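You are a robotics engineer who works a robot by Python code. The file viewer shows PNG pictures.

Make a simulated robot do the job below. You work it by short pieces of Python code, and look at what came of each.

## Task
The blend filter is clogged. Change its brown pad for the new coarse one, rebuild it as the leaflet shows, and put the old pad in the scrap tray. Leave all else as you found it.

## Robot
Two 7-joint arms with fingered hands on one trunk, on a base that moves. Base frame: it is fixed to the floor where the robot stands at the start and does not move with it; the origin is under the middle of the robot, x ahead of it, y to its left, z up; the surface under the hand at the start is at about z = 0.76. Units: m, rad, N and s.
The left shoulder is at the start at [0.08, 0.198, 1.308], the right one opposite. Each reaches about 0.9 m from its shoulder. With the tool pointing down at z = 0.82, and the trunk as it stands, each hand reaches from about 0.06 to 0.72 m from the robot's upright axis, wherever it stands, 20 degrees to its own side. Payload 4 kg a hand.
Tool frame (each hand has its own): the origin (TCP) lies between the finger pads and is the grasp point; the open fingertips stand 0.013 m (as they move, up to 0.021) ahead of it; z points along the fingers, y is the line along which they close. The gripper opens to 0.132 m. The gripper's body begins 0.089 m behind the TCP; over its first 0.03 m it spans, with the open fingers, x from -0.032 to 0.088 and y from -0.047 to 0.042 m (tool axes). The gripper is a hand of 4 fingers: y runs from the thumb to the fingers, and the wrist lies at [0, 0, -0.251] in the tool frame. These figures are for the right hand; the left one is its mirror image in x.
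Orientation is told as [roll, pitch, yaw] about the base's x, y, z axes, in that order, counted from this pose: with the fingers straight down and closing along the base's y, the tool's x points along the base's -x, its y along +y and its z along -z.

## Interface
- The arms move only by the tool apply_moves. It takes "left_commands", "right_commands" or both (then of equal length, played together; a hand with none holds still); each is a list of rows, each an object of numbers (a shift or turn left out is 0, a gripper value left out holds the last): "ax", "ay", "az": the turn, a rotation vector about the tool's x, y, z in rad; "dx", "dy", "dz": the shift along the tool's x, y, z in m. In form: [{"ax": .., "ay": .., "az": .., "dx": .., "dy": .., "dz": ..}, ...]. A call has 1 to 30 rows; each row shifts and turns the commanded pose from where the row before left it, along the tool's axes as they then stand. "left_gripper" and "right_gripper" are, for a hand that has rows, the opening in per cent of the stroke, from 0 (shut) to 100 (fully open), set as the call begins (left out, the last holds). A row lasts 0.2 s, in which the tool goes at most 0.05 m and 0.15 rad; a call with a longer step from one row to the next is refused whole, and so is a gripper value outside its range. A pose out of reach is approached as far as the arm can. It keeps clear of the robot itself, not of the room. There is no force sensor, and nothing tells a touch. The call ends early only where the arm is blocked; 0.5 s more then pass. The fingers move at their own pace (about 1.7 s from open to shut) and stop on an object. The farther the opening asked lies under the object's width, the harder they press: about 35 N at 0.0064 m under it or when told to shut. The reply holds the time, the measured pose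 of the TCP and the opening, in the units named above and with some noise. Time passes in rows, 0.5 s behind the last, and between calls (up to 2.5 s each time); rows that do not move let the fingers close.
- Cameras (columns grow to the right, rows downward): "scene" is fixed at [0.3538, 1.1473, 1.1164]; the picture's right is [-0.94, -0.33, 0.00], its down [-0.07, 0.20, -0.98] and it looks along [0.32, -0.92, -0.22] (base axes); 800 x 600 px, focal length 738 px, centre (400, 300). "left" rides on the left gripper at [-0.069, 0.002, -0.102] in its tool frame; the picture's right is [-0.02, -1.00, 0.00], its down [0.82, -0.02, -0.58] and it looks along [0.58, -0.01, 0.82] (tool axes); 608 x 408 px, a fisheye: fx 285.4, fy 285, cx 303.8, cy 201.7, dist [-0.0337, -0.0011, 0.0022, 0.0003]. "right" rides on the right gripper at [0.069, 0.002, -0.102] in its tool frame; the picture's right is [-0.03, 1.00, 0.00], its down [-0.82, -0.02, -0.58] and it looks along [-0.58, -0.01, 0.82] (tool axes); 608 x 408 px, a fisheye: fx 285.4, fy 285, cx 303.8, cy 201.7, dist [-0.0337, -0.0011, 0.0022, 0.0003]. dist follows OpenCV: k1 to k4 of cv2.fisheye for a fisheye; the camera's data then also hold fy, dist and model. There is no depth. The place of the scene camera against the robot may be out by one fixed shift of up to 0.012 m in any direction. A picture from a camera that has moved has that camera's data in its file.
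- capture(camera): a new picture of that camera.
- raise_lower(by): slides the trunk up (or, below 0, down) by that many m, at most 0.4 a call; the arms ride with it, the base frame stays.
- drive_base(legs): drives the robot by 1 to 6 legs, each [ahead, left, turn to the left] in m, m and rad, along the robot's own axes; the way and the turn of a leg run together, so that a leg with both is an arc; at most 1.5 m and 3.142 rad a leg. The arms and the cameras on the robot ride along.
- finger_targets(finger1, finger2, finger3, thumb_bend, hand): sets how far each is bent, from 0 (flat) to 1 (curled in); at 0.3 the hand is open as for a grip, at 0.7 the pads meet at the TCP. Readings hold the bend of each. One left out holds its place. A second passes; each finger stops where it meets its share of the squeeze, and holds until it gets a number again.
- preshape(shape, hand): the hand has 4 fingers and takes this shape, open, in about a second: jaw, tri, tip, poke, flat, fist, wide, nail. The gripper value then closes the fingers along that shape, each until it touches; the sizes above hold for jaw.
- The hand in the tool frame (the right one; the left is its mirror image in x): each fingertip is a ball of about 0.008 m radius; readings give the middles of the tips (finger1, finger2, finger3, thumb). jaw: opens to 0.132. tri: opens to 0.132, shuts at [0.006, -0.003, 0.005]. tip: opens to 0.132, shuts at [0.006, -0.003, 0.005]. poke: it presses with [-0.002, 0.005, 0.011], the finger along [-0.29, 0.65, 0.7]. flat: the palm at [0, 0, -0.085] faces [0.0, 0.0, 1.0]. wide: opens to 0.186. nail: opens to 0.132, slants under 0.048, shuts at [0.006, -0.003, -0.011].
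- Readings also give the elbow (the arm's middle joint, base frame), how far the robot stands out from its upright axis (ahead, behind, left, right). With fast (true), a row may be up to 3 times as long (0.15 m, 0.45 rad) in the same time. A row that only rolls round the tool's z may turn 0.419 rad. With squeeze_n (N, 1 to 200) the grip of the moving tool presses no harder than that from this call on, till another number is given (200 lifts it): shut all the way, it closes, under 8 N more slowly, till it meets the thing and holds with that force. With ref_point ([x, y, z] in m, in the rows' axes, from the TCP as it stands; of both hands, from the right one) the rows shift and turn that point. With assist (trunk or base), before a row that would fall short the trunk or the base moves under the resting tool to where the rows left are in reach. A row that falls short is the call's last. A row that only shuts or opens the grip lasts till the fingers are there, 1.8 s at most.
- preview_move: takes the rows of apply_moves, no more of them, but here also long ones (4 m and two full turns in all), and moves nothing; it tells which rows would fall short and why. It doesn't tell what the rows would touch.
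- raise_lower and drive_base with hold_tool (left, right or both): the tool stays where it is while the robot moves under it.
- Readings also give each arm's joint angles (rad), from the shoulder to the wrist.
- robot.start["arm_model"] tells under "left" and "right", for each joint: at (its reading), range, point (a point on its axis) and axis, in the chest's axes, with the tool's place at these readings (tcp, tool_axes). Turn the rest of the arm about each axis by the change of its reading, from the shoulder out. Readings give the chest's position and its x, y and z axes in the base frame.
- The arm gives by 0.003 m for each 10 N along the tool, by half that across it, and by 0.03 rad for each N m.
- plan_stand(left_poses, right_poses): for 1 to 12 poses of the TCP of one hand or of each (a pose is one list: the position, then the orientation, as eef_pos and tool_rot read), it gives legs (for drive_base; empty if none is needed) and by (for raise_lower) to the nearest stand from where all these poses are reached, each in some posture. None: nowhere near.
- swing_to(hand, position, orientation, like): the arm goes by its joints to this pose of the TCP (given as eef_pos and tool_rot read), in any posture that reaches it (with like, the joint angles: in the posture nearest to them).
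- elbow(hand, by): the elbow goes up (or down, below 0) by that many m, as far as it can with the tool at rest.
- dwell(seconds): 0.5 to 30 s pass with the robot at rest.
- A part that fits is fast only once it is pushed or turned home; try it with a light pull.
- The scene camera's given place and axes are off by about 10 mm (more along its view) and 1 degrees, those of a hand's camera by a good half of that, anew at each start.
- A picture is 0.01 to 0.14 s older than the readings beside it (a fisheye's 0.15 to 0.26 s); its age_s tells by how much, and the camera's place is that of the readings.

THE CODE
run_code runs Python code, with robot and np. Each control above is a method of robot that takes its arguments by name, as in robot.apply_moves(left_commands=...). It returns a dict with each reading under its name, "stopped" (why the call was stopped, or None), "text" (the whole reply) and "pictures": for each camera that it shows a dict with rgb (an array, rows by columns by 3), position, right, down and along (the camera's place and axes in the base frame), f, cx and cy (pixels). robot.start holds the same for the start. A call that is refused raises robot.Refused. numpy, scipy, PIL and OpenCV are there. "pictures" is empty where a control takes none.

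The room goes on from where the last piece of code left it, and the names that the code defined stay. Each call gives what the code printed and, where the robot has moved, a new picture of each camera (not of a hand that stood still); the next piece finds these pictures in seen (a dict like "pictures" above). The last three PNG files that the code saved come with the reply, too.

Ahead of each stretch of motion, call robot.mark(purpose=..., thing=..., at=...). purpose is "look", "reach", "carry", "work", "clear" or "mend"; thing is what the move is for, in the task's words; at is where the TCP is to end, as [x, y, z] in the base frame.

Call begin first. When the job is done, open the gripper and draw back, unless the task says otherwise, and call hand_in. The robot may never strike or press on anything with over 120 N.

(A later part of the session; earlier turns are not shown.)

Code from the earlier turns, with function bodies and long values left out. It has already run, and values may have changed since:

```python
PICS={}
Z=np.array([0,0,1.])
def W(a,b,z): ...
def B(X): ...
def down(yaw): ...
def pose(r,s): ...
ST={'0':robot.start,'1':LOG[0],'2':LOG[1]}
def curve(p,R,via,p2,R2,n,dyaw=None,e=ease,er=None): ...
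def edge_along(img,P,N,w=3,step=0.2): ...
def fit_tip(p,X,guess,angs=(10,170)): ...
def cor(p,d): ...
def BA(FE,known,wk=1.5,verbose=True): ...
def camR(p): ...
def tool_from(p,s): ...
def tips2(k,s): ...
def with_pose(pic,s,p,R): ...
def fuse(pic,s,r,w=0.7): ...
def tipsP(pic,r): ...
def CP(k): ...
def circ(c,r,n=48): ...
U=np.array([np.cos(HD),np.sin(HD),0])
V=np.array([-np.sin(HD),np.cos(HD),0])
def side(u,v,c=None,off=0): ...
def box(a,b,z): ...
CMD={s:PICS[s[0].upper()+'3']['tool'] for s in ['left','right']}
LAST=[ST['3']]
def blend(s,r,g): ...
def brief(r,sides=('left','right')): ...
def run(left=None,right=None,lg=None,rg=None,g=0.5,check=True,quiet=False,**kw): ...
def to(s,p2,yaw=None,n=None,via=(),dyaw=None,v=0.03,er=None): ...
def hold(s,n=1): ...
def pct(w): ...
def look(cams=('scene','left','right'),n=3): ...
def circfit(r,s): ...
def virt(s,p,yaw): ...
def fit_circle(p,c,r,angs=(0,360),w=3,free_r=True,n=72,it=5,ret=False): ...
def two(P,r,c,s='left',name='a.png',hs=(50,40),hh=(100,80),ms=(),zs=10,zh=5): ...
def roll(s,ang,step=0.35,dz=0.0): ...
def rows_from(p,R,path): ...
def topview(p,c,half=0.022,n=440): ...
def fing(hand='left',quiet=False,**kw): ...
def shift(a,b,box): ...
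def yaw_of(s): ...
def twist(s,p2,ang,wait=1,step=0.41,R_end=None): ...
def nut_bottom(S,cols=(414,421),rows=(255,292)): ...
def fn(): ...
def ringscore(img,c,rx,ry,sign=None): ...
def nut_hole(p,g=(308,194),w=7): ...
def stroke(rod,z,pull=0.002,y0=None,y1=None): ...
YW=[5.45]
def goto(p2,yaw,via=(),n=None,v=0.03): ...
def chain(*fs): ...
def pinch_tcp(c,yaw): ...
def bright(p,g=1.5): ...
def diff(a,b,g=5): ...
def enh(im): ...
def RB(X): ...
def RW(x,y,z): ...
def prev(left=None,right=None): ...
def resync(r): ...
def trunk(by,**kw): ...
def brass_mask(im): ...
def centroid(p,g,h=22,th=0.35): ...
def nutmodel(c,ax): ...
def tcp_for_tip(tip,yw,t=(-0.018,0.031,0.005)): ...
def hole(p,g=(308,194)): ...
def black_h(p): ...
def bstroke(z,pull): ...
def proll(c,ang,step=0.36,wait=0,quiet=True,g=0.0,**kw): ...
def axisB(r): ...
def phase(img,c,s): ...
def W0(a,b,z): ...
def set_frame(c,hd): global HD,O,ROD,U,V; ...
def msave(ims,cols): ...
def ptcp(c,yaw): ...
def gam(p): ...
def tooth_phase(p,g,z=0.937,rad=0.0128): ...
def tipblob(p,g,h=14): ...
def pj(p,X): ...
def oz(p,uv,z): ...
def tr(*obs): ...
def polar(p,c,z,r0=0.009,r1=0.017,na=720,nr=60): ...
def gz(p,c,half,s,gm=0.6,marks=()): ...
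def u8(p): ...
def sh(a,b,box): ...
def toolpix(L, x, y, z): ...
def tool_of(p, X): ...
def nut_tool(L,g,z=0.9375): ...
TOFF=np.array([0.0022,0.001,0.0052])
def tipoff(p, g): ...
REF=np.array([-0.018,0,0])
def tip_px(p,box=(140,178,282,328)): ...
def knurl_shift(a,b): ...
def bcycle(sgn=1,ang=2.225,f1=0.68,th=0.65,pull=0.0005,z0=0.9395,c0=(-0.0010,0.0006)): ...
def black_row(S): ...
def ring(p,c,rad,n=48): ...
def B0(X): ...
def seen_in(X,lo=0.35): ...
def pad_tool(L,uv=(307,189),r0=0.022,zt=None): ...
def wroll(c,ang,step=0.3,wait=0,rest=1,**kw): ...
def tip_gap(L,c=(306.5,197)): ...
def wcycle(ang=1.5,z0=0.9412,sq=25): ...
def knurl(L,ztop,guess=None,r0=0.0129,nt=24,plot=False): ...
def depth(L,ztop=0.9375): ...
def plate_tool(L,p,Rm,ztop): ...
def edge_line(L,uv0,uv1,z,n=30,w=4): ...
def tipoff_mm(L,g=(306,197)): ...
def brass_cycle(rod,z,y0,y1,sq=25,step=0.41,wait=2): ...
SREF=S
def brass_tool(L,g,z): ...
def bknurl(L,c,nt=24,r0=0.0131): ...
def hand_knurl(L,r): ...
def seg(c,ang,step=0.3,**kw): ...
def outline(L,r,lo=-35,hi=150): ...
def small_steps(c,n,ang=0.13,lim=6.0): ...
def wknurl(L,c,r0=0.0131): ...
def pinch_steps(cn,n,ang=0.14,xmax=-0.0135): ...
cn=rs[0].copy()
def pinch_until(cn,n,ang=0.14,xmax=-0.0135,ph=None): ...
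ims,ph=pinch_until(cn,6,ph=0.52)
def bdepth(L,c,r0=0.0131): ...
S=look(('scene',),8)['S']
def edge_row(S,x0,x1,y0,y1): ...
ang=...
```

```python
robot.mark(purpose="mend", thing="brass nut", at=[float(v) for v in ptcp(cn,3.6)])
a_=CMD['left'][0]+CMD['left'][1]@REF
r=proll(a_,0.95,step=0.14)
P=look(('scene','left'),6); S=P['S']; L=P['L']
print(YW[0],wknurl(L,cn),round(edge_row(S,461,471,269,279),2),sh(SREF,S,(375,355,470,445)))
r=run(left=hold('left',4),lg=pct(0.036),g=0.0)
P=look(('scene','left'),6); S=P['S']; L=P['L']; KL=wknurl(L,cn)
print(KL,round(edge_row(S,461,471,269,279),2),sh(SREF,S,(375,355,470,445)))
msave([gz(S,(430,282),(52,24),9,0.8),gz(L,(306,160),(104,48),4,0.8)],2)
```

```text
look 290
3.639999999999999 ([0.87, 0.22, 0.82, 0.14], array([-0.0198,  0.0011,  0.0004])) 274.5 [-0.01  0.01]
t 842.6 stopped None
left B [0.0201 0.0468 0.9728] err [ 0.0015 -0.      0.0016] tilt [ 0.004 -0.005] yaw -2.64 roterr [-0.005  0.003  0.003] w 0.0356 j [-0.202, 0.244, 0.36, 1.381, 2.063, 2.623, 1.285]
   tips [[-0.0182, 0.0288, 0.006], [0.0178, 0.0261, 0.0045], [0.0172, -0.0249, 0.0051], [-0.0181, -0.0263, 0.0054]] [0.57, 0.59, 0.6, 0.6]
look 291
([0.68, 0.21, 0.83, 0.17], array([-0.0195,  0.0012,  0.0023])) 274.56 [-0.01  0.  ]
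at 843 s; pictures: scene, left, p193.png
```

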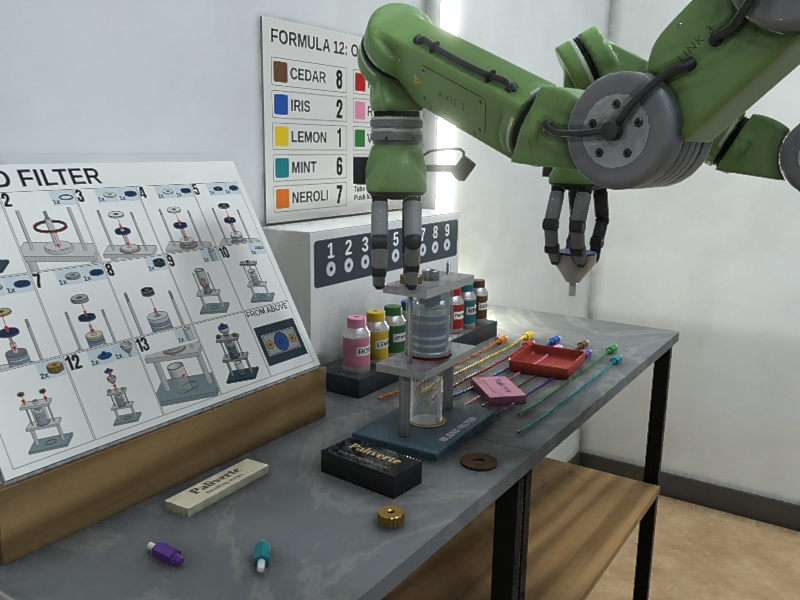

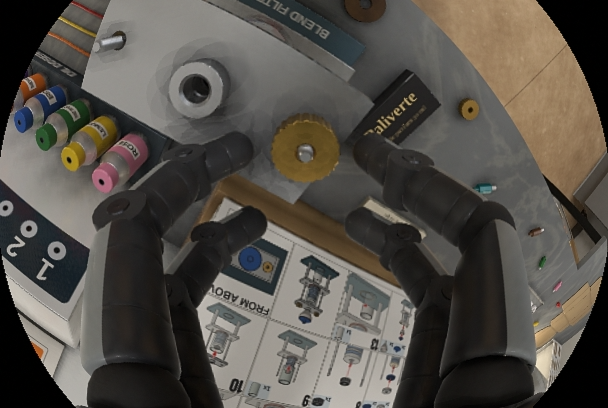

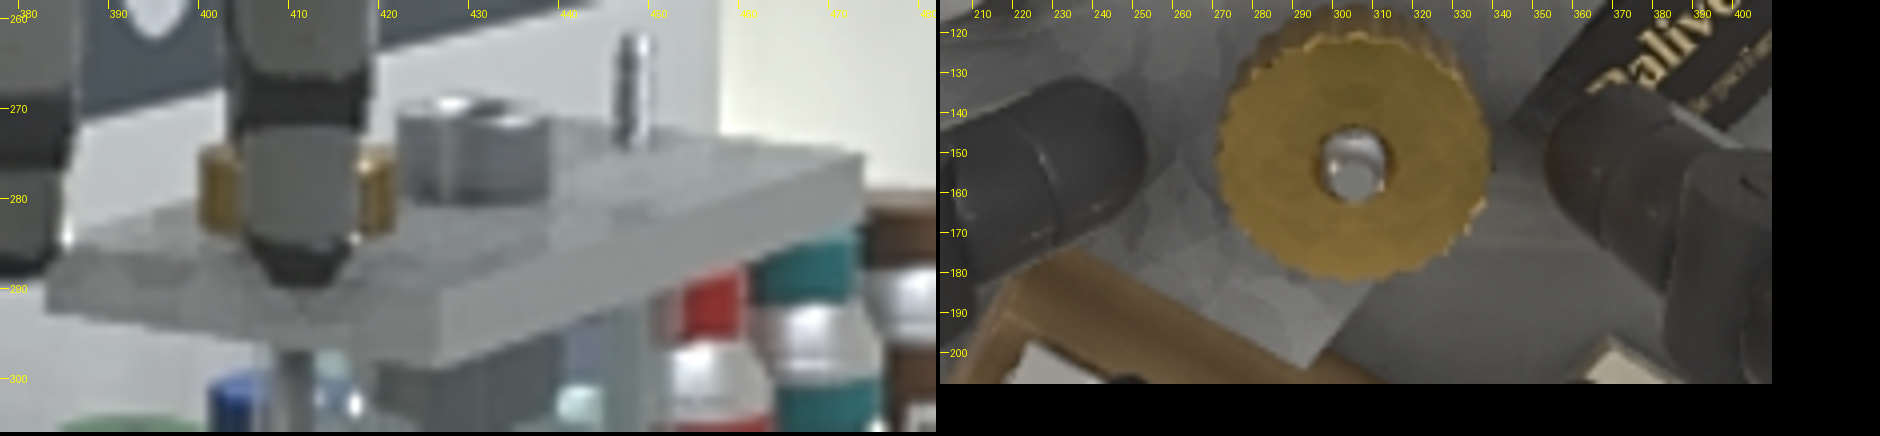

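```python
N2=W(-0.0708,0.2255,0)
robot.mark(purpose="reach", thing="second brass nut", at=[float(N2[0]),float(N2[1]),0.774])
p0=CMD['left'][0].copy(); p1=p0.copy(); p1[2]=0.998
r=run(left=goto(p1,YW[0],n=2),g=0.0,quiet=True)
YN2=4.6
c=N2+Z*0.797-0.0015*U-0.001*V
path=goto(c,YN2,via=[W(0.005,0.08,1.005),W(-0.035,0.17,0.95),W(-0.067,0.22,0.85)],n=12)
print([B(p).round(3).tolist() for p,R in path])
r=run(left=path+[path[-1]]*2,lg=pct(0.026),g=0.0)
P=look(('scene','left'),3); S=P['S']; L=P['L']
tl,rs=brass_tool(L,pj(L,N2+Z*0.772),0.772); print(B(rs[0]).round(4),rs[1:],tl.round(4))
msave([gz(L,(304,170),(80,66),6,0.7,marks=[np.array(ring(L,rs[0],rs[1])),pj(L,rs[0])])],1)
```

```text
[[0.013, 0.06, 1.002], [0.005, 0.079, 1.005], [-0.004, 0.102, 1.001], [-0.016, 0.129, 0.987], [-0.027, 0.155, 0.966], [-0.038, 0.176, 0.943], [-0.049, 0.195, 0.916], [-0.059, 0.21, 0.887], [-0.066, 0.219, 0.858], [-0.069, 0.222, 0.833], [-0.071, 0.224, 0.812], [-0.072, 0.224, 0.797]]
t 847.0 stopped None
left B [-0.0711  0.2261  0.7987] err [0.0012 0.0016 0.0017] tilt [-0.004  0.001] yaw -1.686 roterr [ 0.002  0.004 -0.002] w 0.0259 j [0.215, 0.023, 0.017, 1.536, 2.52, 1.92, 2.285]
   tips [[-0.0186, 0.021, 0.0046], [0.0184, 0.0209, 0.0044], [0.0176, -0.0219, 0.0049], [-0.0177, -0.02, 0.0052]] [0.62, 0.62, 0.62, 0.62]
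look 292
[-0.0695  0.2251  0.772 ] (np.float64(0.01313256605653144), 0.3022639028127193) [-0.0021  0.0023  0.0263]
at 847 s; pictures: scene, left, p194.png
```

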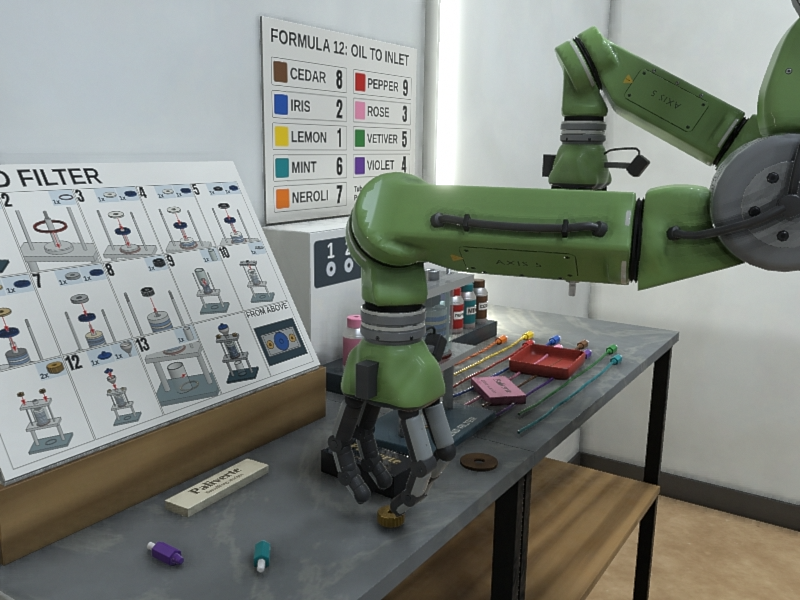

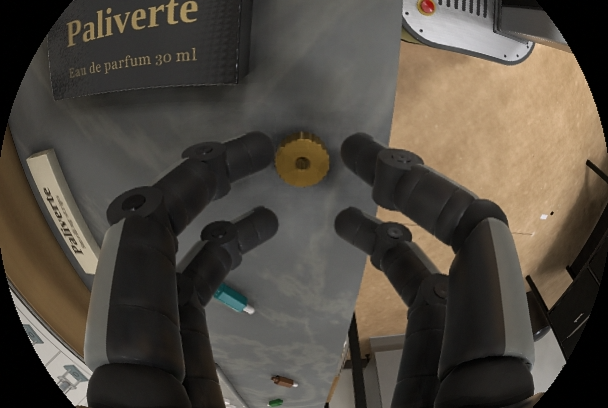

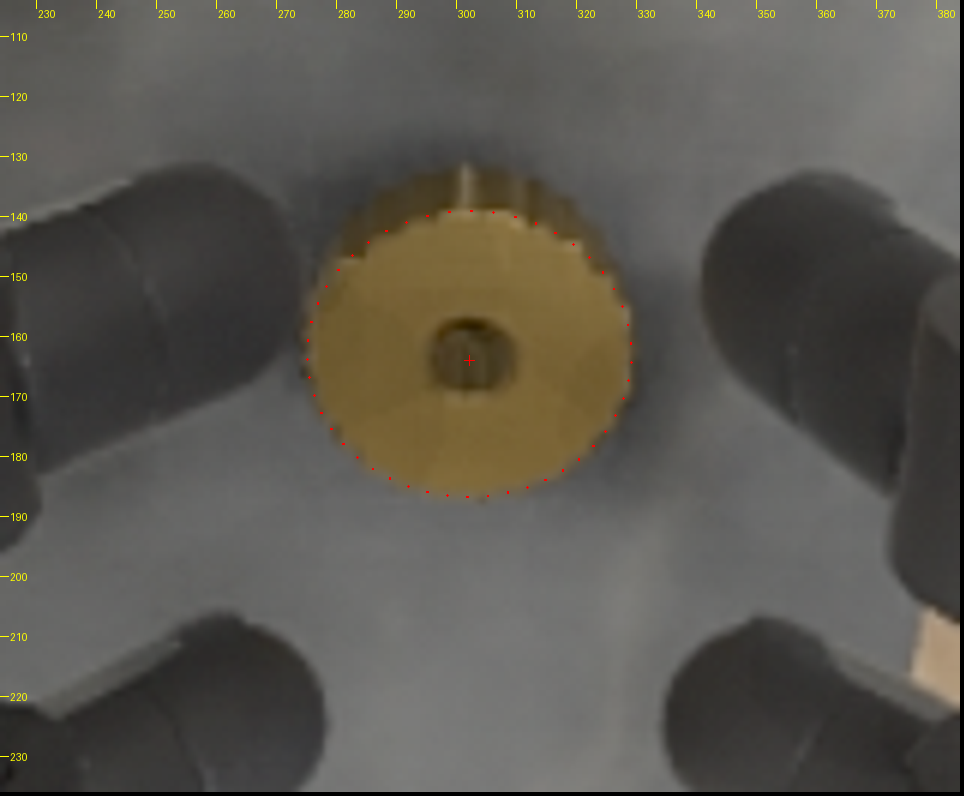

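```python
p,Rm=pose(LAST[0],'left')
c=CMD['left'][0]+0.85*(Rm@np.array([tl[0],tl[1],0])); c[2]=0.7736
path=goto(c,YN2,n=4)
r=run(left=path+[path[-1]],g=0.0)
P=look(('left',),2); A=P['L']
tl,rs=brass_tool(A,pj(A,rs[0]),0.772); print(tl.round(4))
ims=[gz(A,(304,190),(60,50),6,0.7)]
if np.hypot(tl[0],tl[1])<0.003:
    r=run(left=hold('left',1),lg=0,squeeze_n=25,g=0.0)
    robot.mark(purpose="carry", thing="second brass nut", at=[float(v) for v in W(-0.003,-0.0585,0.974)])
    path=goto(c+Z*0.025,YN2,n=3)
    r=run(left=path+[path[-1]],g=0.0)
    P=look(('scene','left'),3); S=P['S']; L=P['L']; p,Rm=pose(r,'left')
    hh=fit_circle(L,oz(L,(306,197),p[2]),0.0039,w=4); hl=tool_of(L,hh[0])+TOFF; print('hole',hl.round(4),hh[1:])
    ims+=[gz(L,(304,190),(60,50),6,0.7,marks=[np.array(ring(L,hh[0],0.0131)),pj(L,hh[0])]),gz(S,pj(S,c+Z*0.02),(45,37),8,0.7)]
msave(ims,3)
```

```text
t 848.1 stopped None
left B [-0.0696  0.2235  0.7745] err [0.001  0.001  0.0009] tilt [-0.006  0.   ] yaw -1.686 roterr [ 0.002  0.006 -0.002] w 0.0259 j [0.206, 0.058, -0.019, 1.457, 2.573, 1.81, 2.346]
   tips [[-0.0183, 0.0195, 0.0053], [0.0184, 0.0209, 0.0044], [0.0176, -0.0219, 0.0049], [-0.0177, -0.02, 0.0052]] [0.62, 0.62, 0.62, 0.62]
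look 293
[-0.0009 -0.0013  0.0022]
t 849.6 stopped None
left B [-0.0701  0.2233  0.7745] err [0.0005 0.0009 0.0009] tilt [-0.004  0.001] yaw -1.686 roterr [ 0.002  0.004 -0.002] w 0.0 j [0.206, 0.056, -0.019, 1.459, 2.573, 1.81, 2.346]
   tips [[-0.0178, 0.0039, 0.005], [0.0179, 0.0063, 0.0048], [0.018, -0.005, 0.0043], [-0.019, -0.0055, 0.0049]] [0.71, 0.71, 0.71, 0.7]
t 850.7 stopped None
left B [-0.0692  0.2256  0.7974] err [ 0.0014  0.0031 -0.0012] tilt [-0.002  0.001] yaw -1.687 roterr [ 0.001  0.002 -0.004] w 0.0 j [0.209, 0.026, 0.021, 1.525, 2.522, 1.915, 2.29]
   tips [[-0.0178, 0.0039, 0.005], [0.018, 0.0027, 0.0045], [0.0177, -0.0025, 0.0043], [-0.0195, -0.0061, 0.0038]] [0.71, 0.72, 0.72, 0.71]
look 294
hole [-0.0013 -0.0001  0.0003] (np.float64(0.003596092697355432), 0.2508418573827863)
at 851 s; pictures: scene, left
```

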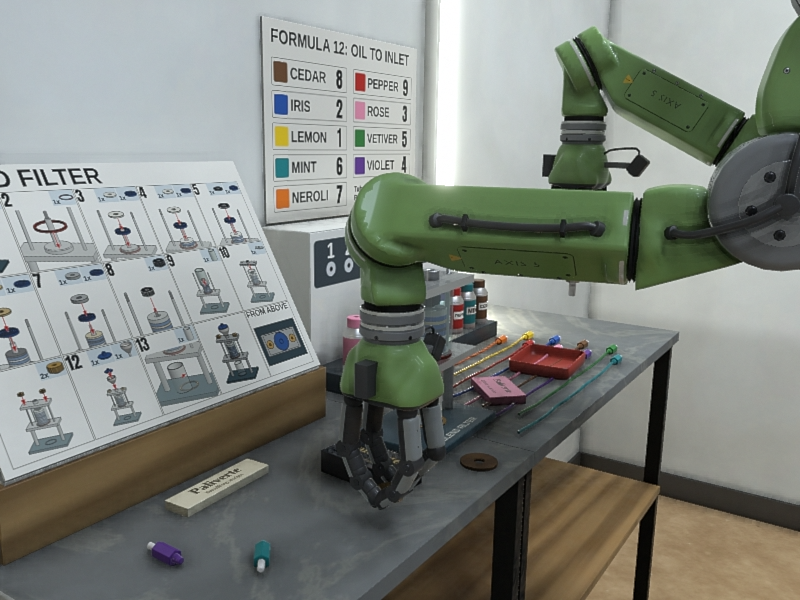

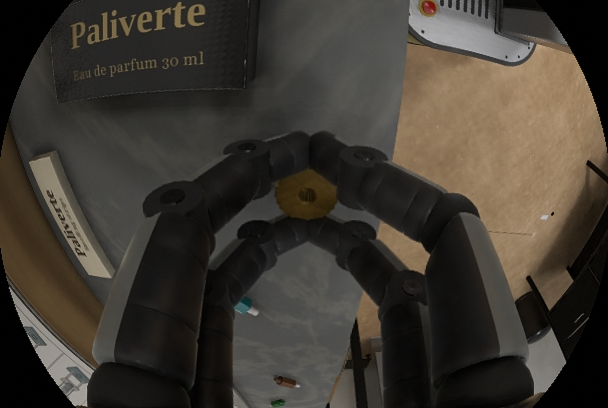

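```python
L=CP('L294'); p,Rm=pose(ST['294'],'left')
ims=[gz(L,(306,196),(40,32),8,0.55,marks=[np.array(ring(L,hh[0],0.0131)),pj(L,hh[0])])]
for dz in (0,0.001,0.002):
    r2=fit_circle(L,oz(L,(307,195.5),p[2]-dz),0.0131,angs=(0,180),w=2); print(dz,(tool_of(L,r2[0])+TOFF).round(4),r2[1:])
RRg=W(-0.003,-0.0585,0.9735); out=[]
for k in [263,264,268,269,277,278,279,280,281,282,291]:
    L_=CP('L%d'%k); uv=pj(L_,RRg)
    if 15<uv[0]<590 and 12<uv[1]<395:
        rs_=fit_circle(L_,RRg,0.0021,w=5); rs_=fit_circle(L_,rs_[0],0.0021,w=2); print(k,uv.round(0),B(rs_[0]).round(4),np.round(rs_[1:],4))
        ims.append(gz(L_,pj(L_,rs_[0]),(20,16),16,0.9,marks=[np.array(ring(L_,rs_[0],rs_[1],16))]))
msave(ims[:6],3)
```

```text
0 [-0.0011  0.0002  0.0003] (np.float64(0.0129317952369825), 0.44524299091431974)
0.001 [-0.0005  0.0002  0.0013] (np.float64(0.0130653309341292), 0.44524296617431086)
0.002 [0.0002 0.0002 0.0023] (np.float64(0.01319886662089298), 0.44524280071402433)
268 [290. 324.] [-0.0064 -0.0543  0.9735] [0.0019 0.3951]
269 [348. 320.] [-0.0055 -0.0627  0.9735] [0.     0.0234]
277 [133.  19.] [-0.0032 -0.0561  0.9735] [0.002  0.0896]
281 [95. 38.] [-0.0045 -0.0575  0.9735] [0.002  0.1283]
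282 [87. 71.] [-0.0042 -0.0603  0.9735] [0.0011 0.3695]
291 [98. 48.] [-0.0029 -0.0597  0.9735] [0.002 0.184]
at 851 s; pictures: p196.png
```

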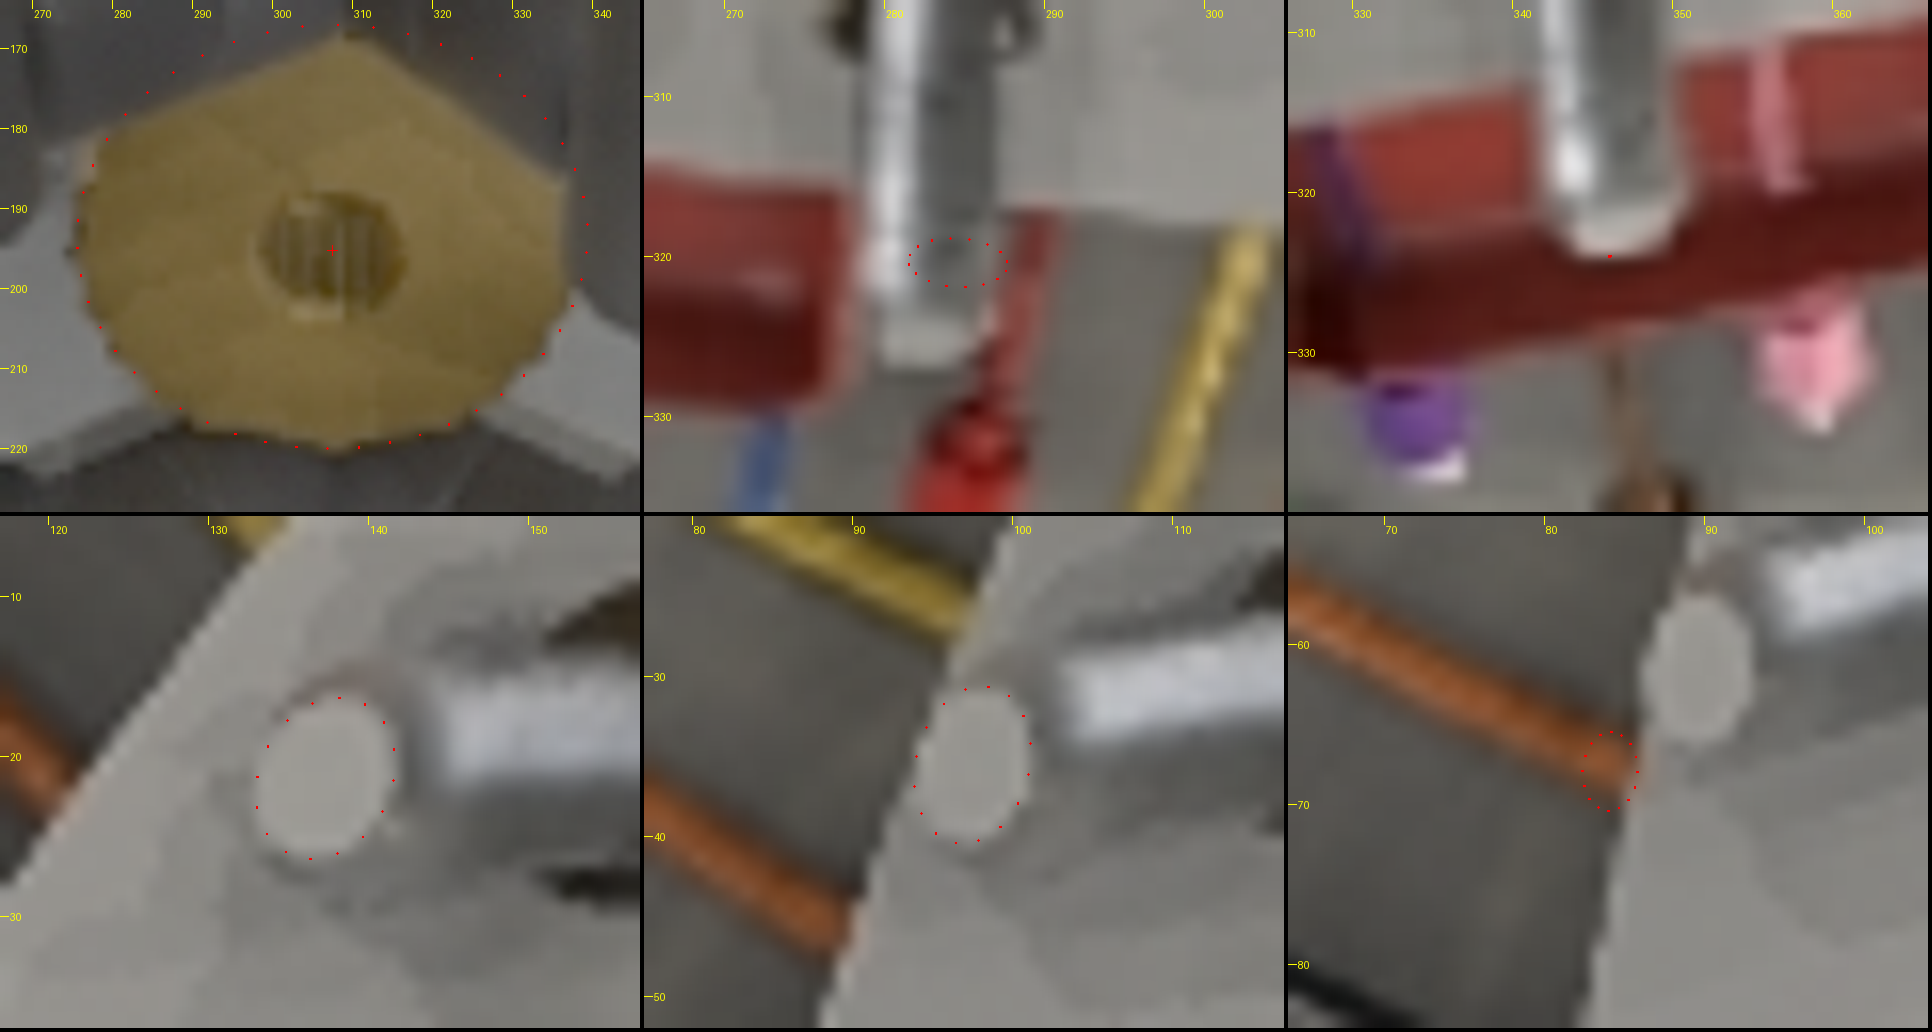

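```python
import inspect
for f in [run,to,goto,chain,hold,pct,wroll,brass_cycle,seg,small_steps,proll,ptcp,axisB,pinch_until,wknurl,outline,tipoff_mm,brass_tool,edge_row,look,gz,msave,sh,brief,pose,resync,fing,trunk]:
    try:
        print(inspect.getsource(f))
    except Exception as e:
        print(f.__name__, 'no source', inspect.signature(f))
```

```text
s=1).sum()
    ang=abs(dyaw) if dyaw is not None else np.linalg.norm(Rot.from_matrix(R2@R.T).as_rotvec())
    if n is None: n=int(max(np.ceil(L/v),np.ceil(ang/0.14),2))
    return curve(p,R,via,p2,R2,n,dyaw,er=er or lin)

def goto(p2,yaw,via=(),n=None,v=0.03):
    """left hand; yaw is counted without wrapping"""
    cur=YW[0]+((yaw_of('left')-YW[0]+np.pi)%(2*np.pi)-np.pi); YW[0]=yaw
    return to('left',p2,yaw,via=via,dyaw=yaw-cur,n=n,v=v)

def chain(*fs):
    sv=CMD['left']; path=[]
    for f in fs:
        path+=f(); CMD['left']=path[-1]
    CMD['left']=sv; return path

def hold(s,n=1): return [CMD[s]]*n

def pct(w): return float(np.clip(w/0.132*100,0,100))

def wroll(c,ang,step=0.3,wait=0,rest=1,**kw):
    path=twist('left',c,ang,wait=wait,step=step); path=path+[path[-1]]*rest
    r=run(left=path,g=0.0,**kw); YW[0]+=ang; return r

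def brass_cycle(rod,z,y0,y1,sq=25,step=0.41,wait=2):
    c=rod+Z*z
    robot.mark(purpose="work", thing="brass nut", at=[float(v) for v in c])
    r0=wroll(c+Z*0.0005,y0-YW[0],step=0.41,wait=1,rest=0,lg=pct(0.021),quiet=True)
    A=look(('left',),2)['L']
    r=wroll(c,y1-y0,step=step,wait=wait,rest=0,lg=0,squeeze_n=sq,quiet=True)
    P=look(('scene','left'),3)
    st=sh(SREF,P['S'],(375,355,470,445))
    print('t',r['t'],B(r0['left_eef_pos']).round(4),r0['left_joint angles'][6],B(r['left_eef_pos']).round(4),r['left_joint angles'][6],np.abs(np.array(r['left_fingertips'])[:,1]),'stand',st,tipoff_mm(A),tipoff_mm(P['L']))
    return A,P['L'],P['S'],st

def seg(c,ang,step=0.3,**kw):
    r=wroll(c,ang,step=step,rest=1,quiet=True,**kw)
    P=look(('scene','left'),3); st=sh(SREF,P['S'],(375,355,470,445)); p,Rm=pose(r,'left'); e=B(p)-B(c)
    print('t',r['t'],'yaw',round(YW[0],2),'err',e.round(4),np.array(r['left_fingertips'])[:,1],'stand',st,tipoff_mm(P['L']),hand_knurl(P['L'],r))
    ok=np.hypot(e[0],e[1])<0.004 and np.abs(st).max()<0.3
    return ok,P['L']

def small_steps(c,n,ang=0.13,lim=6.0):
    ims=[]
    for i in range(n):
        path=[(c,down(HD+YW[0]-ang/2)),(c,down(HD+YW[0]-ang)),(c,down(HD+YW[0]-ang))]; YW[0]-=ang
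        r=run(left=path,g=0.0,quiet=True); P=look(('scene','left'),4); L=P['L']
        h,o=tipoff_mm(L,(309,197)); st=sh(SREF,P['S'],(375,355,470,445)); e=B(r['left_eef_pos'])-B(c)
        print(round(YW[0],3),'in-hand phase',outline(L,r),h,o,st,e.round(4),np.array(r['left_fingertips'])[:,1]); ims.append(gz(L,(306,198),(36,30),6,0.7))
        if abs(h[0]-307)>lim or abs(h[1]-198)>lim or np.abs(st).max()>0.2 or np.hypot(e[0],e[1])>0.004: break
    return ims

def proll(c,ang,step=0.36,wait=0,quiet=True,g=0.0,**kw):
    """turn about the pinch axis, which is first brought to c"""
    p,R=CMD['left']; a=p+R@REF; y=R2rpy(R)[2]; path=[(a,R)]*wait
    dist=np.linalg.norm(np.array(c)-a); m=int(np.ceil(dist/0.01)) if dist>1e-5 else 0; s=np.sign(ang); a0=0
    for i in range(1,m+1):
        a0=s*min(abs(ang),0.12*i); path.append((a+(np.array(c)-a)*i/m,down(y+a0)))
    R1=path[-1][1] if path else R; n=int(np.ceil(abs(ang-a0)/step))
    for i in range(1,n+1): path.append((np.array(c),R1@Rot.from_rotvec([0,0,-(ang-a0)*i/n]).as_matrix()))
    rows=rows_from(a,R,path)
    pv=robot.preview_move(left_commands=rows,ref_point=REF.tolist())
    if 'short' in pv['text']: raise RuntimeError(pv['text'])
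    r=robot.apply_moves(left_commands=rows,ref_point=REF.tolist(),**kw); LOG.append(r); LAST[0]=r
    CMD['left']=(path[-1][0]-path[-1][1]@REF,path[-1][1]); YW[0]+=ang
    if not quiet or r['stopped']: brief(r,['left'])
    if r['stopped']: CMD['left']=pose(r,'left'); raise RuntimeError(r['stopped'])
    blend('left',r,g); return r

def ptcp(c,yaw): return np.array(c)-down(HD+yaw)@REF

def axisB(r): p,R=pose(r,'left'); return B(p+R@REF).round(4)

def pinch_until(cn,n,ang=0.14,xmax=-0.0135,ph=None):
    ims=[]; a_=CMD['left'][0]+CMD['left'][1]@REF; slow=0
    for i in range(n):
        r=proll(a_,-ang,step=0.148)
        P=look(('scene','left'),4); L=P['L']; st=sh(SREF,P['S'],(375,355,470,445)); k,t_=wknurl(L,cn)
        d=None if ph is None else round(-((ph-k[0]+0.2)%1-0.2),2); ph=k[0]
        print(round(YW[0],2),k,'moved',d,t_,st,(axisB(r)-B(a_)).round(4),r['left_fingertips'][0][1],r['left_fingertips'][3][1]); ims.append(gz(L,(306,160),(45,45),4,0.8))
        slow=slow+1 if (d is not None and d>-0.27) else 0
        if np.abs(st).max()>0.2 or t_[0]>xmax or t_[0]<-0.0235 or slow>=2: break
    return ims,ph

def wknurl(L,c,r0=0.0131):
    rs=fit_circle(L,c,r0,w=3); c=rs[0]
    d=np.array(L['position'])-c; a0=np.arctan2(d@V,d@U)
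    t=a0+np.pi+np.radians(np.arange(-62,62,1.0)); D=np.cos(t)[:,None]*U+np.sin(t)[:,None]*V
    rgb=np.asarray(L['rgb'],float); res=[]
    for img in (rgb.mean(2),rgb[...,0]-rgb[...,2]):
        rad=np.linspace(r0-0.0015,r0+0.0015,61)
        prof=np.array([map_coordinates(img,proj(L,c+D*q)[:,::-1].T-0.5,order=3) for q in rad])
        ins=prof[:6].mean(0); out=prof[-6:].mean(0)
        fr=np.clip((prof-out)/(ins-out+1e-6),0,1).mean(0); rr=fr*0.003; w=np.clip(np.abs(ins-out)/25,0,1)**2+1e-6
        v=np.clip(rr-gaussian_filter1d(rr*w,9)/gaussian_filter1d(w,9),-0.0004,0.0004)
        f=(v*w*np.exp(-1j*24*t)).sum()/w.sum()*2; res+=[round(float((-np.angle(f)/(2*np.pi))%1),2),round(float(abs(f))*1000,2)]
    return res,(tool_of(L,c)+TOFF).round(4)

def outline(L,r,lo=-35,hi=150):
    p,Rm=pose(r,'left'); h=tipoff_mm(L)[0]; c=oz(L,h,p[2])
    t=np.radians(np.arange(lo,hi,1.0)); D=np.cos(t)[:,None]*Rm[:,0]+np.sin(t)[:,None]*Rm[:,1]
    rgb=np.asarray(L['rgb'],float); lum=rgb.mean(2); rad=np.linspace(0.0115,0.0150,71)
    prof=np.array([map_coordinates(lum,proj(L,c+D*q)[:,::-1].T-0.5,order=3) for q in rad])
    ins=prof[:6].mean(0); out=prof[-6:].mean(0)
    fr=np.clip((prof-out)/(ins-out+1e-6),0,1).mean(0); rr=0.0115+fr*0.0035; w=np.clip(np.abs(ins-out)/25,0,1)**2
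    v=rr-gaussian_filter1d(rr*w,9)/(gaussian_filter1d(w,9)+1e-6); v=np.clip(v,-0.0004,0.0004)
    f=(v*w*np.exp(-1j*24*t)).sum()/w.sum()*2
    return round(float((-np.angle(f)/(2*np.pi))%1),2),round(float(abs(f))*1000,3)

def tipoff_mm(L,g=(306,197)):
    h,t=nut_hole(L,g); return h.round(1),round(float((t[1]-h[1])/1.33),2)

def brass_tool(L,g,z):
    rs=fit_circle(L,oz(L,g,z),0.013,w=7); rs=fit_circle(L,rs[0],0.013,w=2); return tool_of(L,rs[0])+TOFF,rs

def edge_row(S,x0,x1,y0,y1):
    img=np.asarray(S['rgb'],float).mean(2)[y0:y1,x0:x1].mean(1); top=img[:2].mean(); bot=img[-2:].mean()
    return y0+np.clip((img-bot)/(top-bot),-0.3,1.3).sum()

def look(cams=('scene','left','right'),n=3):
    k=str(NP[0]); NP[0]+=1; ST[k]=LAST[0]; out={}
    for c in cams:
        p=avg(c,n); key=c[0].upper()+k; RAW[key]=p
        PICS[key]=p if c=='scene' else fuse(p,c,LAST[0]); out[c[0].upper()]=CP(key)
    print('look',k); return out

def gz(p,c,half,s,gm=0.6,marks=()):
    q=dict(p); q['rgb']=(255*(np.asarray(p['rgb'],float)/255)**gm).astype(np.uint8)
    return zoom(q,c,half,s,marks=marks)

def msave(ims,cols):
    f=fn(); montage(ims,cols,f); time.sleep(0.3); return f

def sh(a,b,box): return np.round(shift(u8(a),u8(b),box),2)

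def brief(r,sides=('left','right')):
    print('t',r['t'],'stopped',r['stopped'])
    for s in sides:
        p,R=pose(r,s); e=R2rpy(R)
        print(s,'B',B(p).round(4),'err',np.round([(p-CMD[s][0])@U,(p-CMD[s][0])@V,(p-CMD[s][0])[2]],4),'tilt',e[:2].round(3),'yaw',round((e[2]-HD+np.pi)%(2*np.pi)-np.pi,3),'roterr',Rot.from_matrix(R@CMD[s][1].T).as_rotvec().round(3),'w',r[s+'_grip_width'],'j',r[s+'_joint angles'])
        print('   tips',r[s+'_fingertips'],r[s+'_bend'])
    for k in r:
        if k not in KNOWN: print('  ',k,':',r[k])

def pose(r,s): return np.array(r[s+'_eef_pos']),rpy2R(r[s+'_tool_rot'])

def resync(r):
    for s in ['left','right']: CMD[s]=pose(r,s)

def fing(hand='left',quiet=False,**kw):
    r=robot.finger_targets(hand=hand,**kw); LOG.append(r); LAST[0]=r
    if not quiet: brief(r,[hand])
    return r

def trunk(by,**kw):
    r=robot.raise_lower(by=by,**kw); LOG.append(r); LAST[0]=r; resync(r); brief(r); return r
at 851 s; pictures: none, as the robot has not moved
```

```python
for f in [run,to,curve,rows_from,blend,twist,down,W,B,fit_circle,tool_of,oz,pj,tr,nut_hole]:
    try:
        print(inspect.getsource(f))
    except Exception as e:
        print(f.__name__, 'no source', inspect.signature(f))
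P=look(('scene','left','right'),3)
brief(LAST[0])
print(YW)
msave([gz(P['S'],(420,330),(130,130),3,0.8),gz(P['L'],(304,204),(300,200),1.5,0.8)],2)
```

```text
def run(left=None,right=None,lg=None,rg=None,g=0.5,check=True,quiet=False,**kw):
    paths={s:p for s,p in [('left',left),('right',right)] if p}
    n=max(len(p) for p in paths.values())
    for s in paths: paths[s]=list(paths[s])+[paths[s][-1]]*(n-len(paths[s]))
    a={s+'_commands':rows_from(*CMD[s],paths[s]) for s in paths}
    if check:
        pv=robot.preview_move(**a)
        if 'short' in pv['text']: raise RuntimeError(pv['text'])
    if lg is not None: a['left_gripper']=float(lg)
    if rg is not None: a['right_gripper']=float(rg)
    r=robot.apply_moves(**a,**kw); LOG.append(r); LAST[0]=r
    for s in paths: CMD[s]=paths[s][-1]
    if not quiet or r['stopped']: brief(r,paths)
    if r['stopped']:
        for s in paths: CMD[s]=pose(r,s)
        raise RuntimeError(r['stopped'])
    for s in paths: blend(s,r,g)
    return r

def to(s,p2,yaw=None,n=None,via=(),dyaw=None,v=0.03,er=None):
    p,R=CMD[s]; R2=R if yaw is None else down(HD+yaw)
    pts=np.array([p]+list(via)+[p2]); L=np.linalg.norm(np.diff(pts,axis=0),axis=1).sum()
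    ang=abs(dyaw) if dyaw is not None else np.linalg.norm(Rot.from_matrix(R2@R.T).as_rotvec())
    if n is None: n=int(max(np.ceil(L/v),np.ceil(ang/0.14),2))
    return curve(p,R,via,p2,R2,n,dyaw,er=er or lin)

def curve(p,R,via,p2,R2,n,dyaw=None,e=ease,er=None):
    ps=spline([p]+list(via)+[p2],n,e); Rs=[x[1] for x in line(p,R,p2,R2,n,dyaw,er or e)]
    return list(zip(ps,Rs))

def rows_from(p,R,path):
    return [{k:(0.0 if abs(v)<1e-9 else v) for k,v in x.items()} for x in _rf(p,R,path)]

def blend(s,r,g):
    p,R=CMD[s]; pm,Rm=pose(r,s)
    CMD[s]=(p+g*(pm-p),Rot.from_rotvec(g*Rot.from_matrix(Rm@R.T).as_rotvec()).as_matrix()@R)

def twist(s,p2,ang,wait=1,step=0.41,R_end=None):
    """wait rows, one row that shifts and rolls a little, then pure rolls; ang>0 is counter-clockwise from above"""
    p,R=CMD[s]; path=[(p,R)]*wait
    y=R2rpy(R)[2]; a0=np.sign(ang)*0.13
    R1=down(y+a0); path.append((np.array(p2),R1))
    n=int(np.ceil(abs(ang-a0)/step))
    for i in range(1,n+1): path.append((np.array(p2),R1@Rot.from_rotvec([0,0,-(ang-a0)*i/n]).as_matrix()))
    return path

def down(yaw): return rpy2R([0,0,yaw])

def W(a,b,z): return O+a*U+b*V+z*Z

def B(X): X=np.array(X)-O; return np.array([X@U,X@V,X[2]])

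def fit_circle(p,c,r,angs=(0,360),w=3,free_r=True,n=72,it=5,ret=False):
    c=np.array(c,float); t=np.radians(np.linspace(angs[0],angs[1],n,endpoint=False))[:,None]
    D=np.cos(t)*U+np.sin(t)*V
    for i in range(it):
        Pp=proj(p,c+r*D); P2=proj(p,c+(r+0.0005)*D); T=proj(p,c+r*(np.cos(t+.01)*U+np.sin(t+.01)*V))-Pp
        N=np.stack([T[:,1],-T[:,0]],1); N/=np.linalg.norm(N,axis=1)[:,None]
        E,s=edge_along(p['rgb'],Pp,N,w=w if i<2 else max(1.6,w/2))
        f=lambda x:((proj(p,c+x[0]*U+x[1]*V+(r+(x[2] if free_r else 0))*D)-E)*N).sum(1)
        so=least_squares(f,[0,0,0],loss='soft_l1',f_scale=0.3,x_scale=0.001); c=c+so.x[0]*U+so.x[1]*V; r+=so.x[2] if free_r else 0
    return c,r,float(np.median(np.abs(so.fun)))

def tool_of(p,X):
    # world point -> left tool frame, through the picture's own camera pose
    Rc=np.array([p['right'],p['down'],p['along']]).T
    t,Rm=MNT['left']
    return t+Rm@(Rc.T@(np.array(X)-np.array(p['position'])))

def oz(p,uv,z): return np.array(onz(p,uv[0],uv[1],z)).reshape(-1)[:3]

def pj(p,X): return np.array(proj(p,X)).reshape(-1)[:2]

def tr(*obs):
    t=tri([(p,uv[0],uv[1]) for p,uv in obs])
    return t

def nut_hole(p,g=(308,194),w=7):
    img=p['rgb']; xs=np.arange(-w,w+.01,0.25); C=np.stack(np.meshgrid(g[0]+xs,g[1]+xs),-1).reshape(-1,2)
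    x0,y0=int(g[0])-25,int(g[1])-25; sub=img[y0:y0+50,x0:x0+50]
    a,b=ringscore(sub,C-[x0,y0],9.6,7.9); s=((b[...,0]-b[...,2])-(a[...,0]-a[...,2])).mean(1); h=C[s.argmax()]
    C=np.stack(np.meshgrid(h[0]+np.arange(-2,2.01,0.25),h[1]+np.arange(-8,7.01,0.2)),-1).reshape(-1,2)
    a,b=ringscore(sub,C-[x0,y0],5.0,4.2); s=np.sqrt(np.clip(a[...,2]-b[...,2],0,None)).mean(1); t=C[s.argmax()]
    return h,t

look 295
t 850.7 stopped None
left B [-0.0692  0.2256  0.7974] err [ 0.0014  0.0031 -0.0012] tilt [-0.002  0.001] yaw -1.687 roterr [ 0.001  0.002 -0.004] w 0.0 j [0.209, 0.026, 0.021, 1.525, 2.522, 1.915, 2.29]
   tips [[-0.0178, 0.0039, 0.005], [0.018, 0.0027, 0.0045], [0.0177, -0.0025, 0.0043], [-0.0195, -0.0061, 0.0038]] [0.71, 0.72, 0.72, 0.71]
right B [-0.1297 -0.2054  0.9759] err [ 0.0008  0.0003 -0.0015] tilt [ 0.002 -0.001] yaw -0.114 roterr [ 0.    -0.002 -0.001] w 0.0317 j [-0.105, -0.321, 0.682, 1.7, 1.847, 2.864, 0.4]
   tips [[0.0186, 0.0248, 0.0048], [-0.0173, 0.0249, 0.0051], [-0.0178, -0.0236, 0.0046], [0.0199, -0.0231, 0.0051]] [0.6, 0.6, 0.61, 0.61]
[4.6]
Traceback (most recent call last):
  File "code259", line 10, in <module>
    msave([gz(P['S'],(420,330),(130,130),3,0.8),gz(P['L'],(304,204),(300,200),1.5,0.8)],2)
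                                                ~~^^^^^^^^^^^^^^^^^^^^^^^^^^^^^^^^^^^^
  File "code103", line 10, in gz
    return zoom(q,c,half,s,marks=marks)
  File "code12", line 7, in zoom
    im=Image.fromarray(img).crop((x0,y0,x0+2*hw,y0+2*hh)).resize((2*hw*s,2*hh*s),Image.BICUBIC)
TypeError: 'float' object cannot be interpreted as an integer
at 851 s; pictures: none, as the robot has not moved
```

```python
msave([gz(P['S'],(420,330),(150,130),3,0.8),gz(P['L'],(304,204),(225,195),2,0.8)],2)
RR=W(-0.0040,-0.0580,0)
path=chain(lambda: goto(RR+Z*0.9905,5.05,via=[W(-0.066,0.215,0.90),W(-0.05,0.17,1.0),W(-0.02,0.06,1.025),W(-0.005,-0.04,1.015)]))
YW[0]=4.6
print(len(path)); 
for p,R in path: print(B(p).round(3))
pv=robot.preview_move(left_commands=rows_from(*CMD['left'],path)); print(pv['text'])
```

```text
16
[-0.07   0.222  0.814]
[-0.07   0.221  0.834]
[-0.069  0.22   0.86 ]
[-0.067  0.216  0.888]
[-0.064  0.211  0.92 ]
[-0.06   0.199  0.958]
[-0.053  0.181  0.99 ]
[-0.046  0.158  1.006]
[-0.035  0.124  1.017]
[-0.025  0.085  1.024]
[-0.018  0.05   1.025]
[-0.013  0.015  1.023]
[-0.009 -0.015  1.02 ]
[-0.005 -0.037  1.016]
[-0.004 -0.05   1.005]
[-0.004 -0.058  0.99 ]
every row is in reach
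left fingertips at the last pose, as now bent (base frame): [[0.608, 0.214, 0.986], [0.6, 0.249, 0.987], [0.594, 0.248, 0.986], [0.598, 0.211, 0.987]]
at 851 s; pictures: scene, p197.png
```

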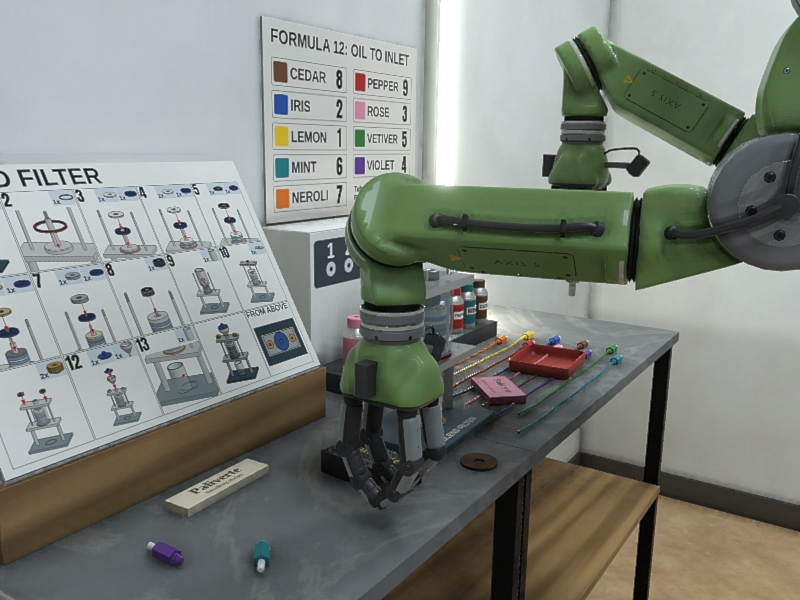

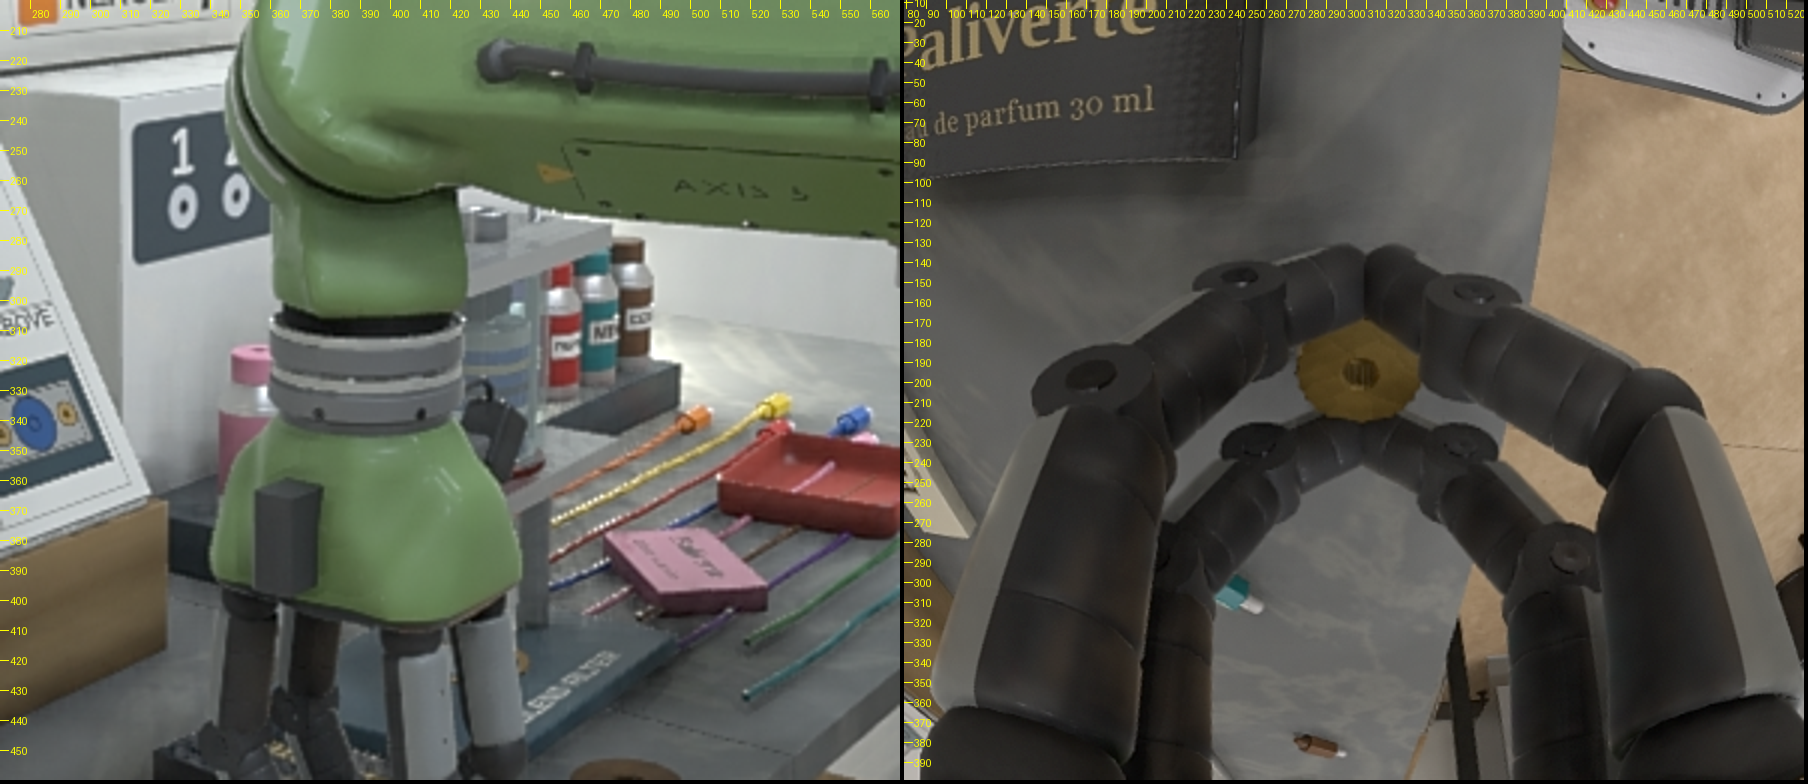

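```python
robot.mark(purpose="carry", thing="second brass nut", at=[float(v) for v in RR+Z*0.9915])
path=goto(RR+Z*0.9915,5.05,via=[W(-0.066,0.215,0.90),W(-0.05,0.17,1.0),W(-0.02,0.06,1.025),W(-0.005,-0.04,1.015)],n=18)
r=run(left=path+[path[-1]]*2,g=0.0)
P=look(('scene','left'),4); L=P['L']; S=P['S']
print(sh(SREF,S,(375,355,470,445)))
msave([gz(S,(445,265),(56,49),8,0.8),gz(L,(304,204),(150,130),3,0.7)],2)
```

```text
t 855.7 stopped None
left B [-0.0019 -0.0549  0.9903] err [ 0.0021  0.0031 -0.0012] tilt [-0.002  0.002] yaw -1.236 roterr [ 0.002  0.002 -0.003] w 0.0 j [-0.426, 0.316, 0.37, 1.293, 2.072, 2.609, 2.922]
   tips [[-0.0182, 0.0026, 0.0055], [0.018, 0.0027, 0.0045], [0.0178, -0.0047, 0.0052], [-0.0193, -0.0042, 0.0043]] [0.72, 0.72, 0.72, 0.72]
look 296
[-0.    0.01]
at 856 s; pictures: scene, left, p198.png
```

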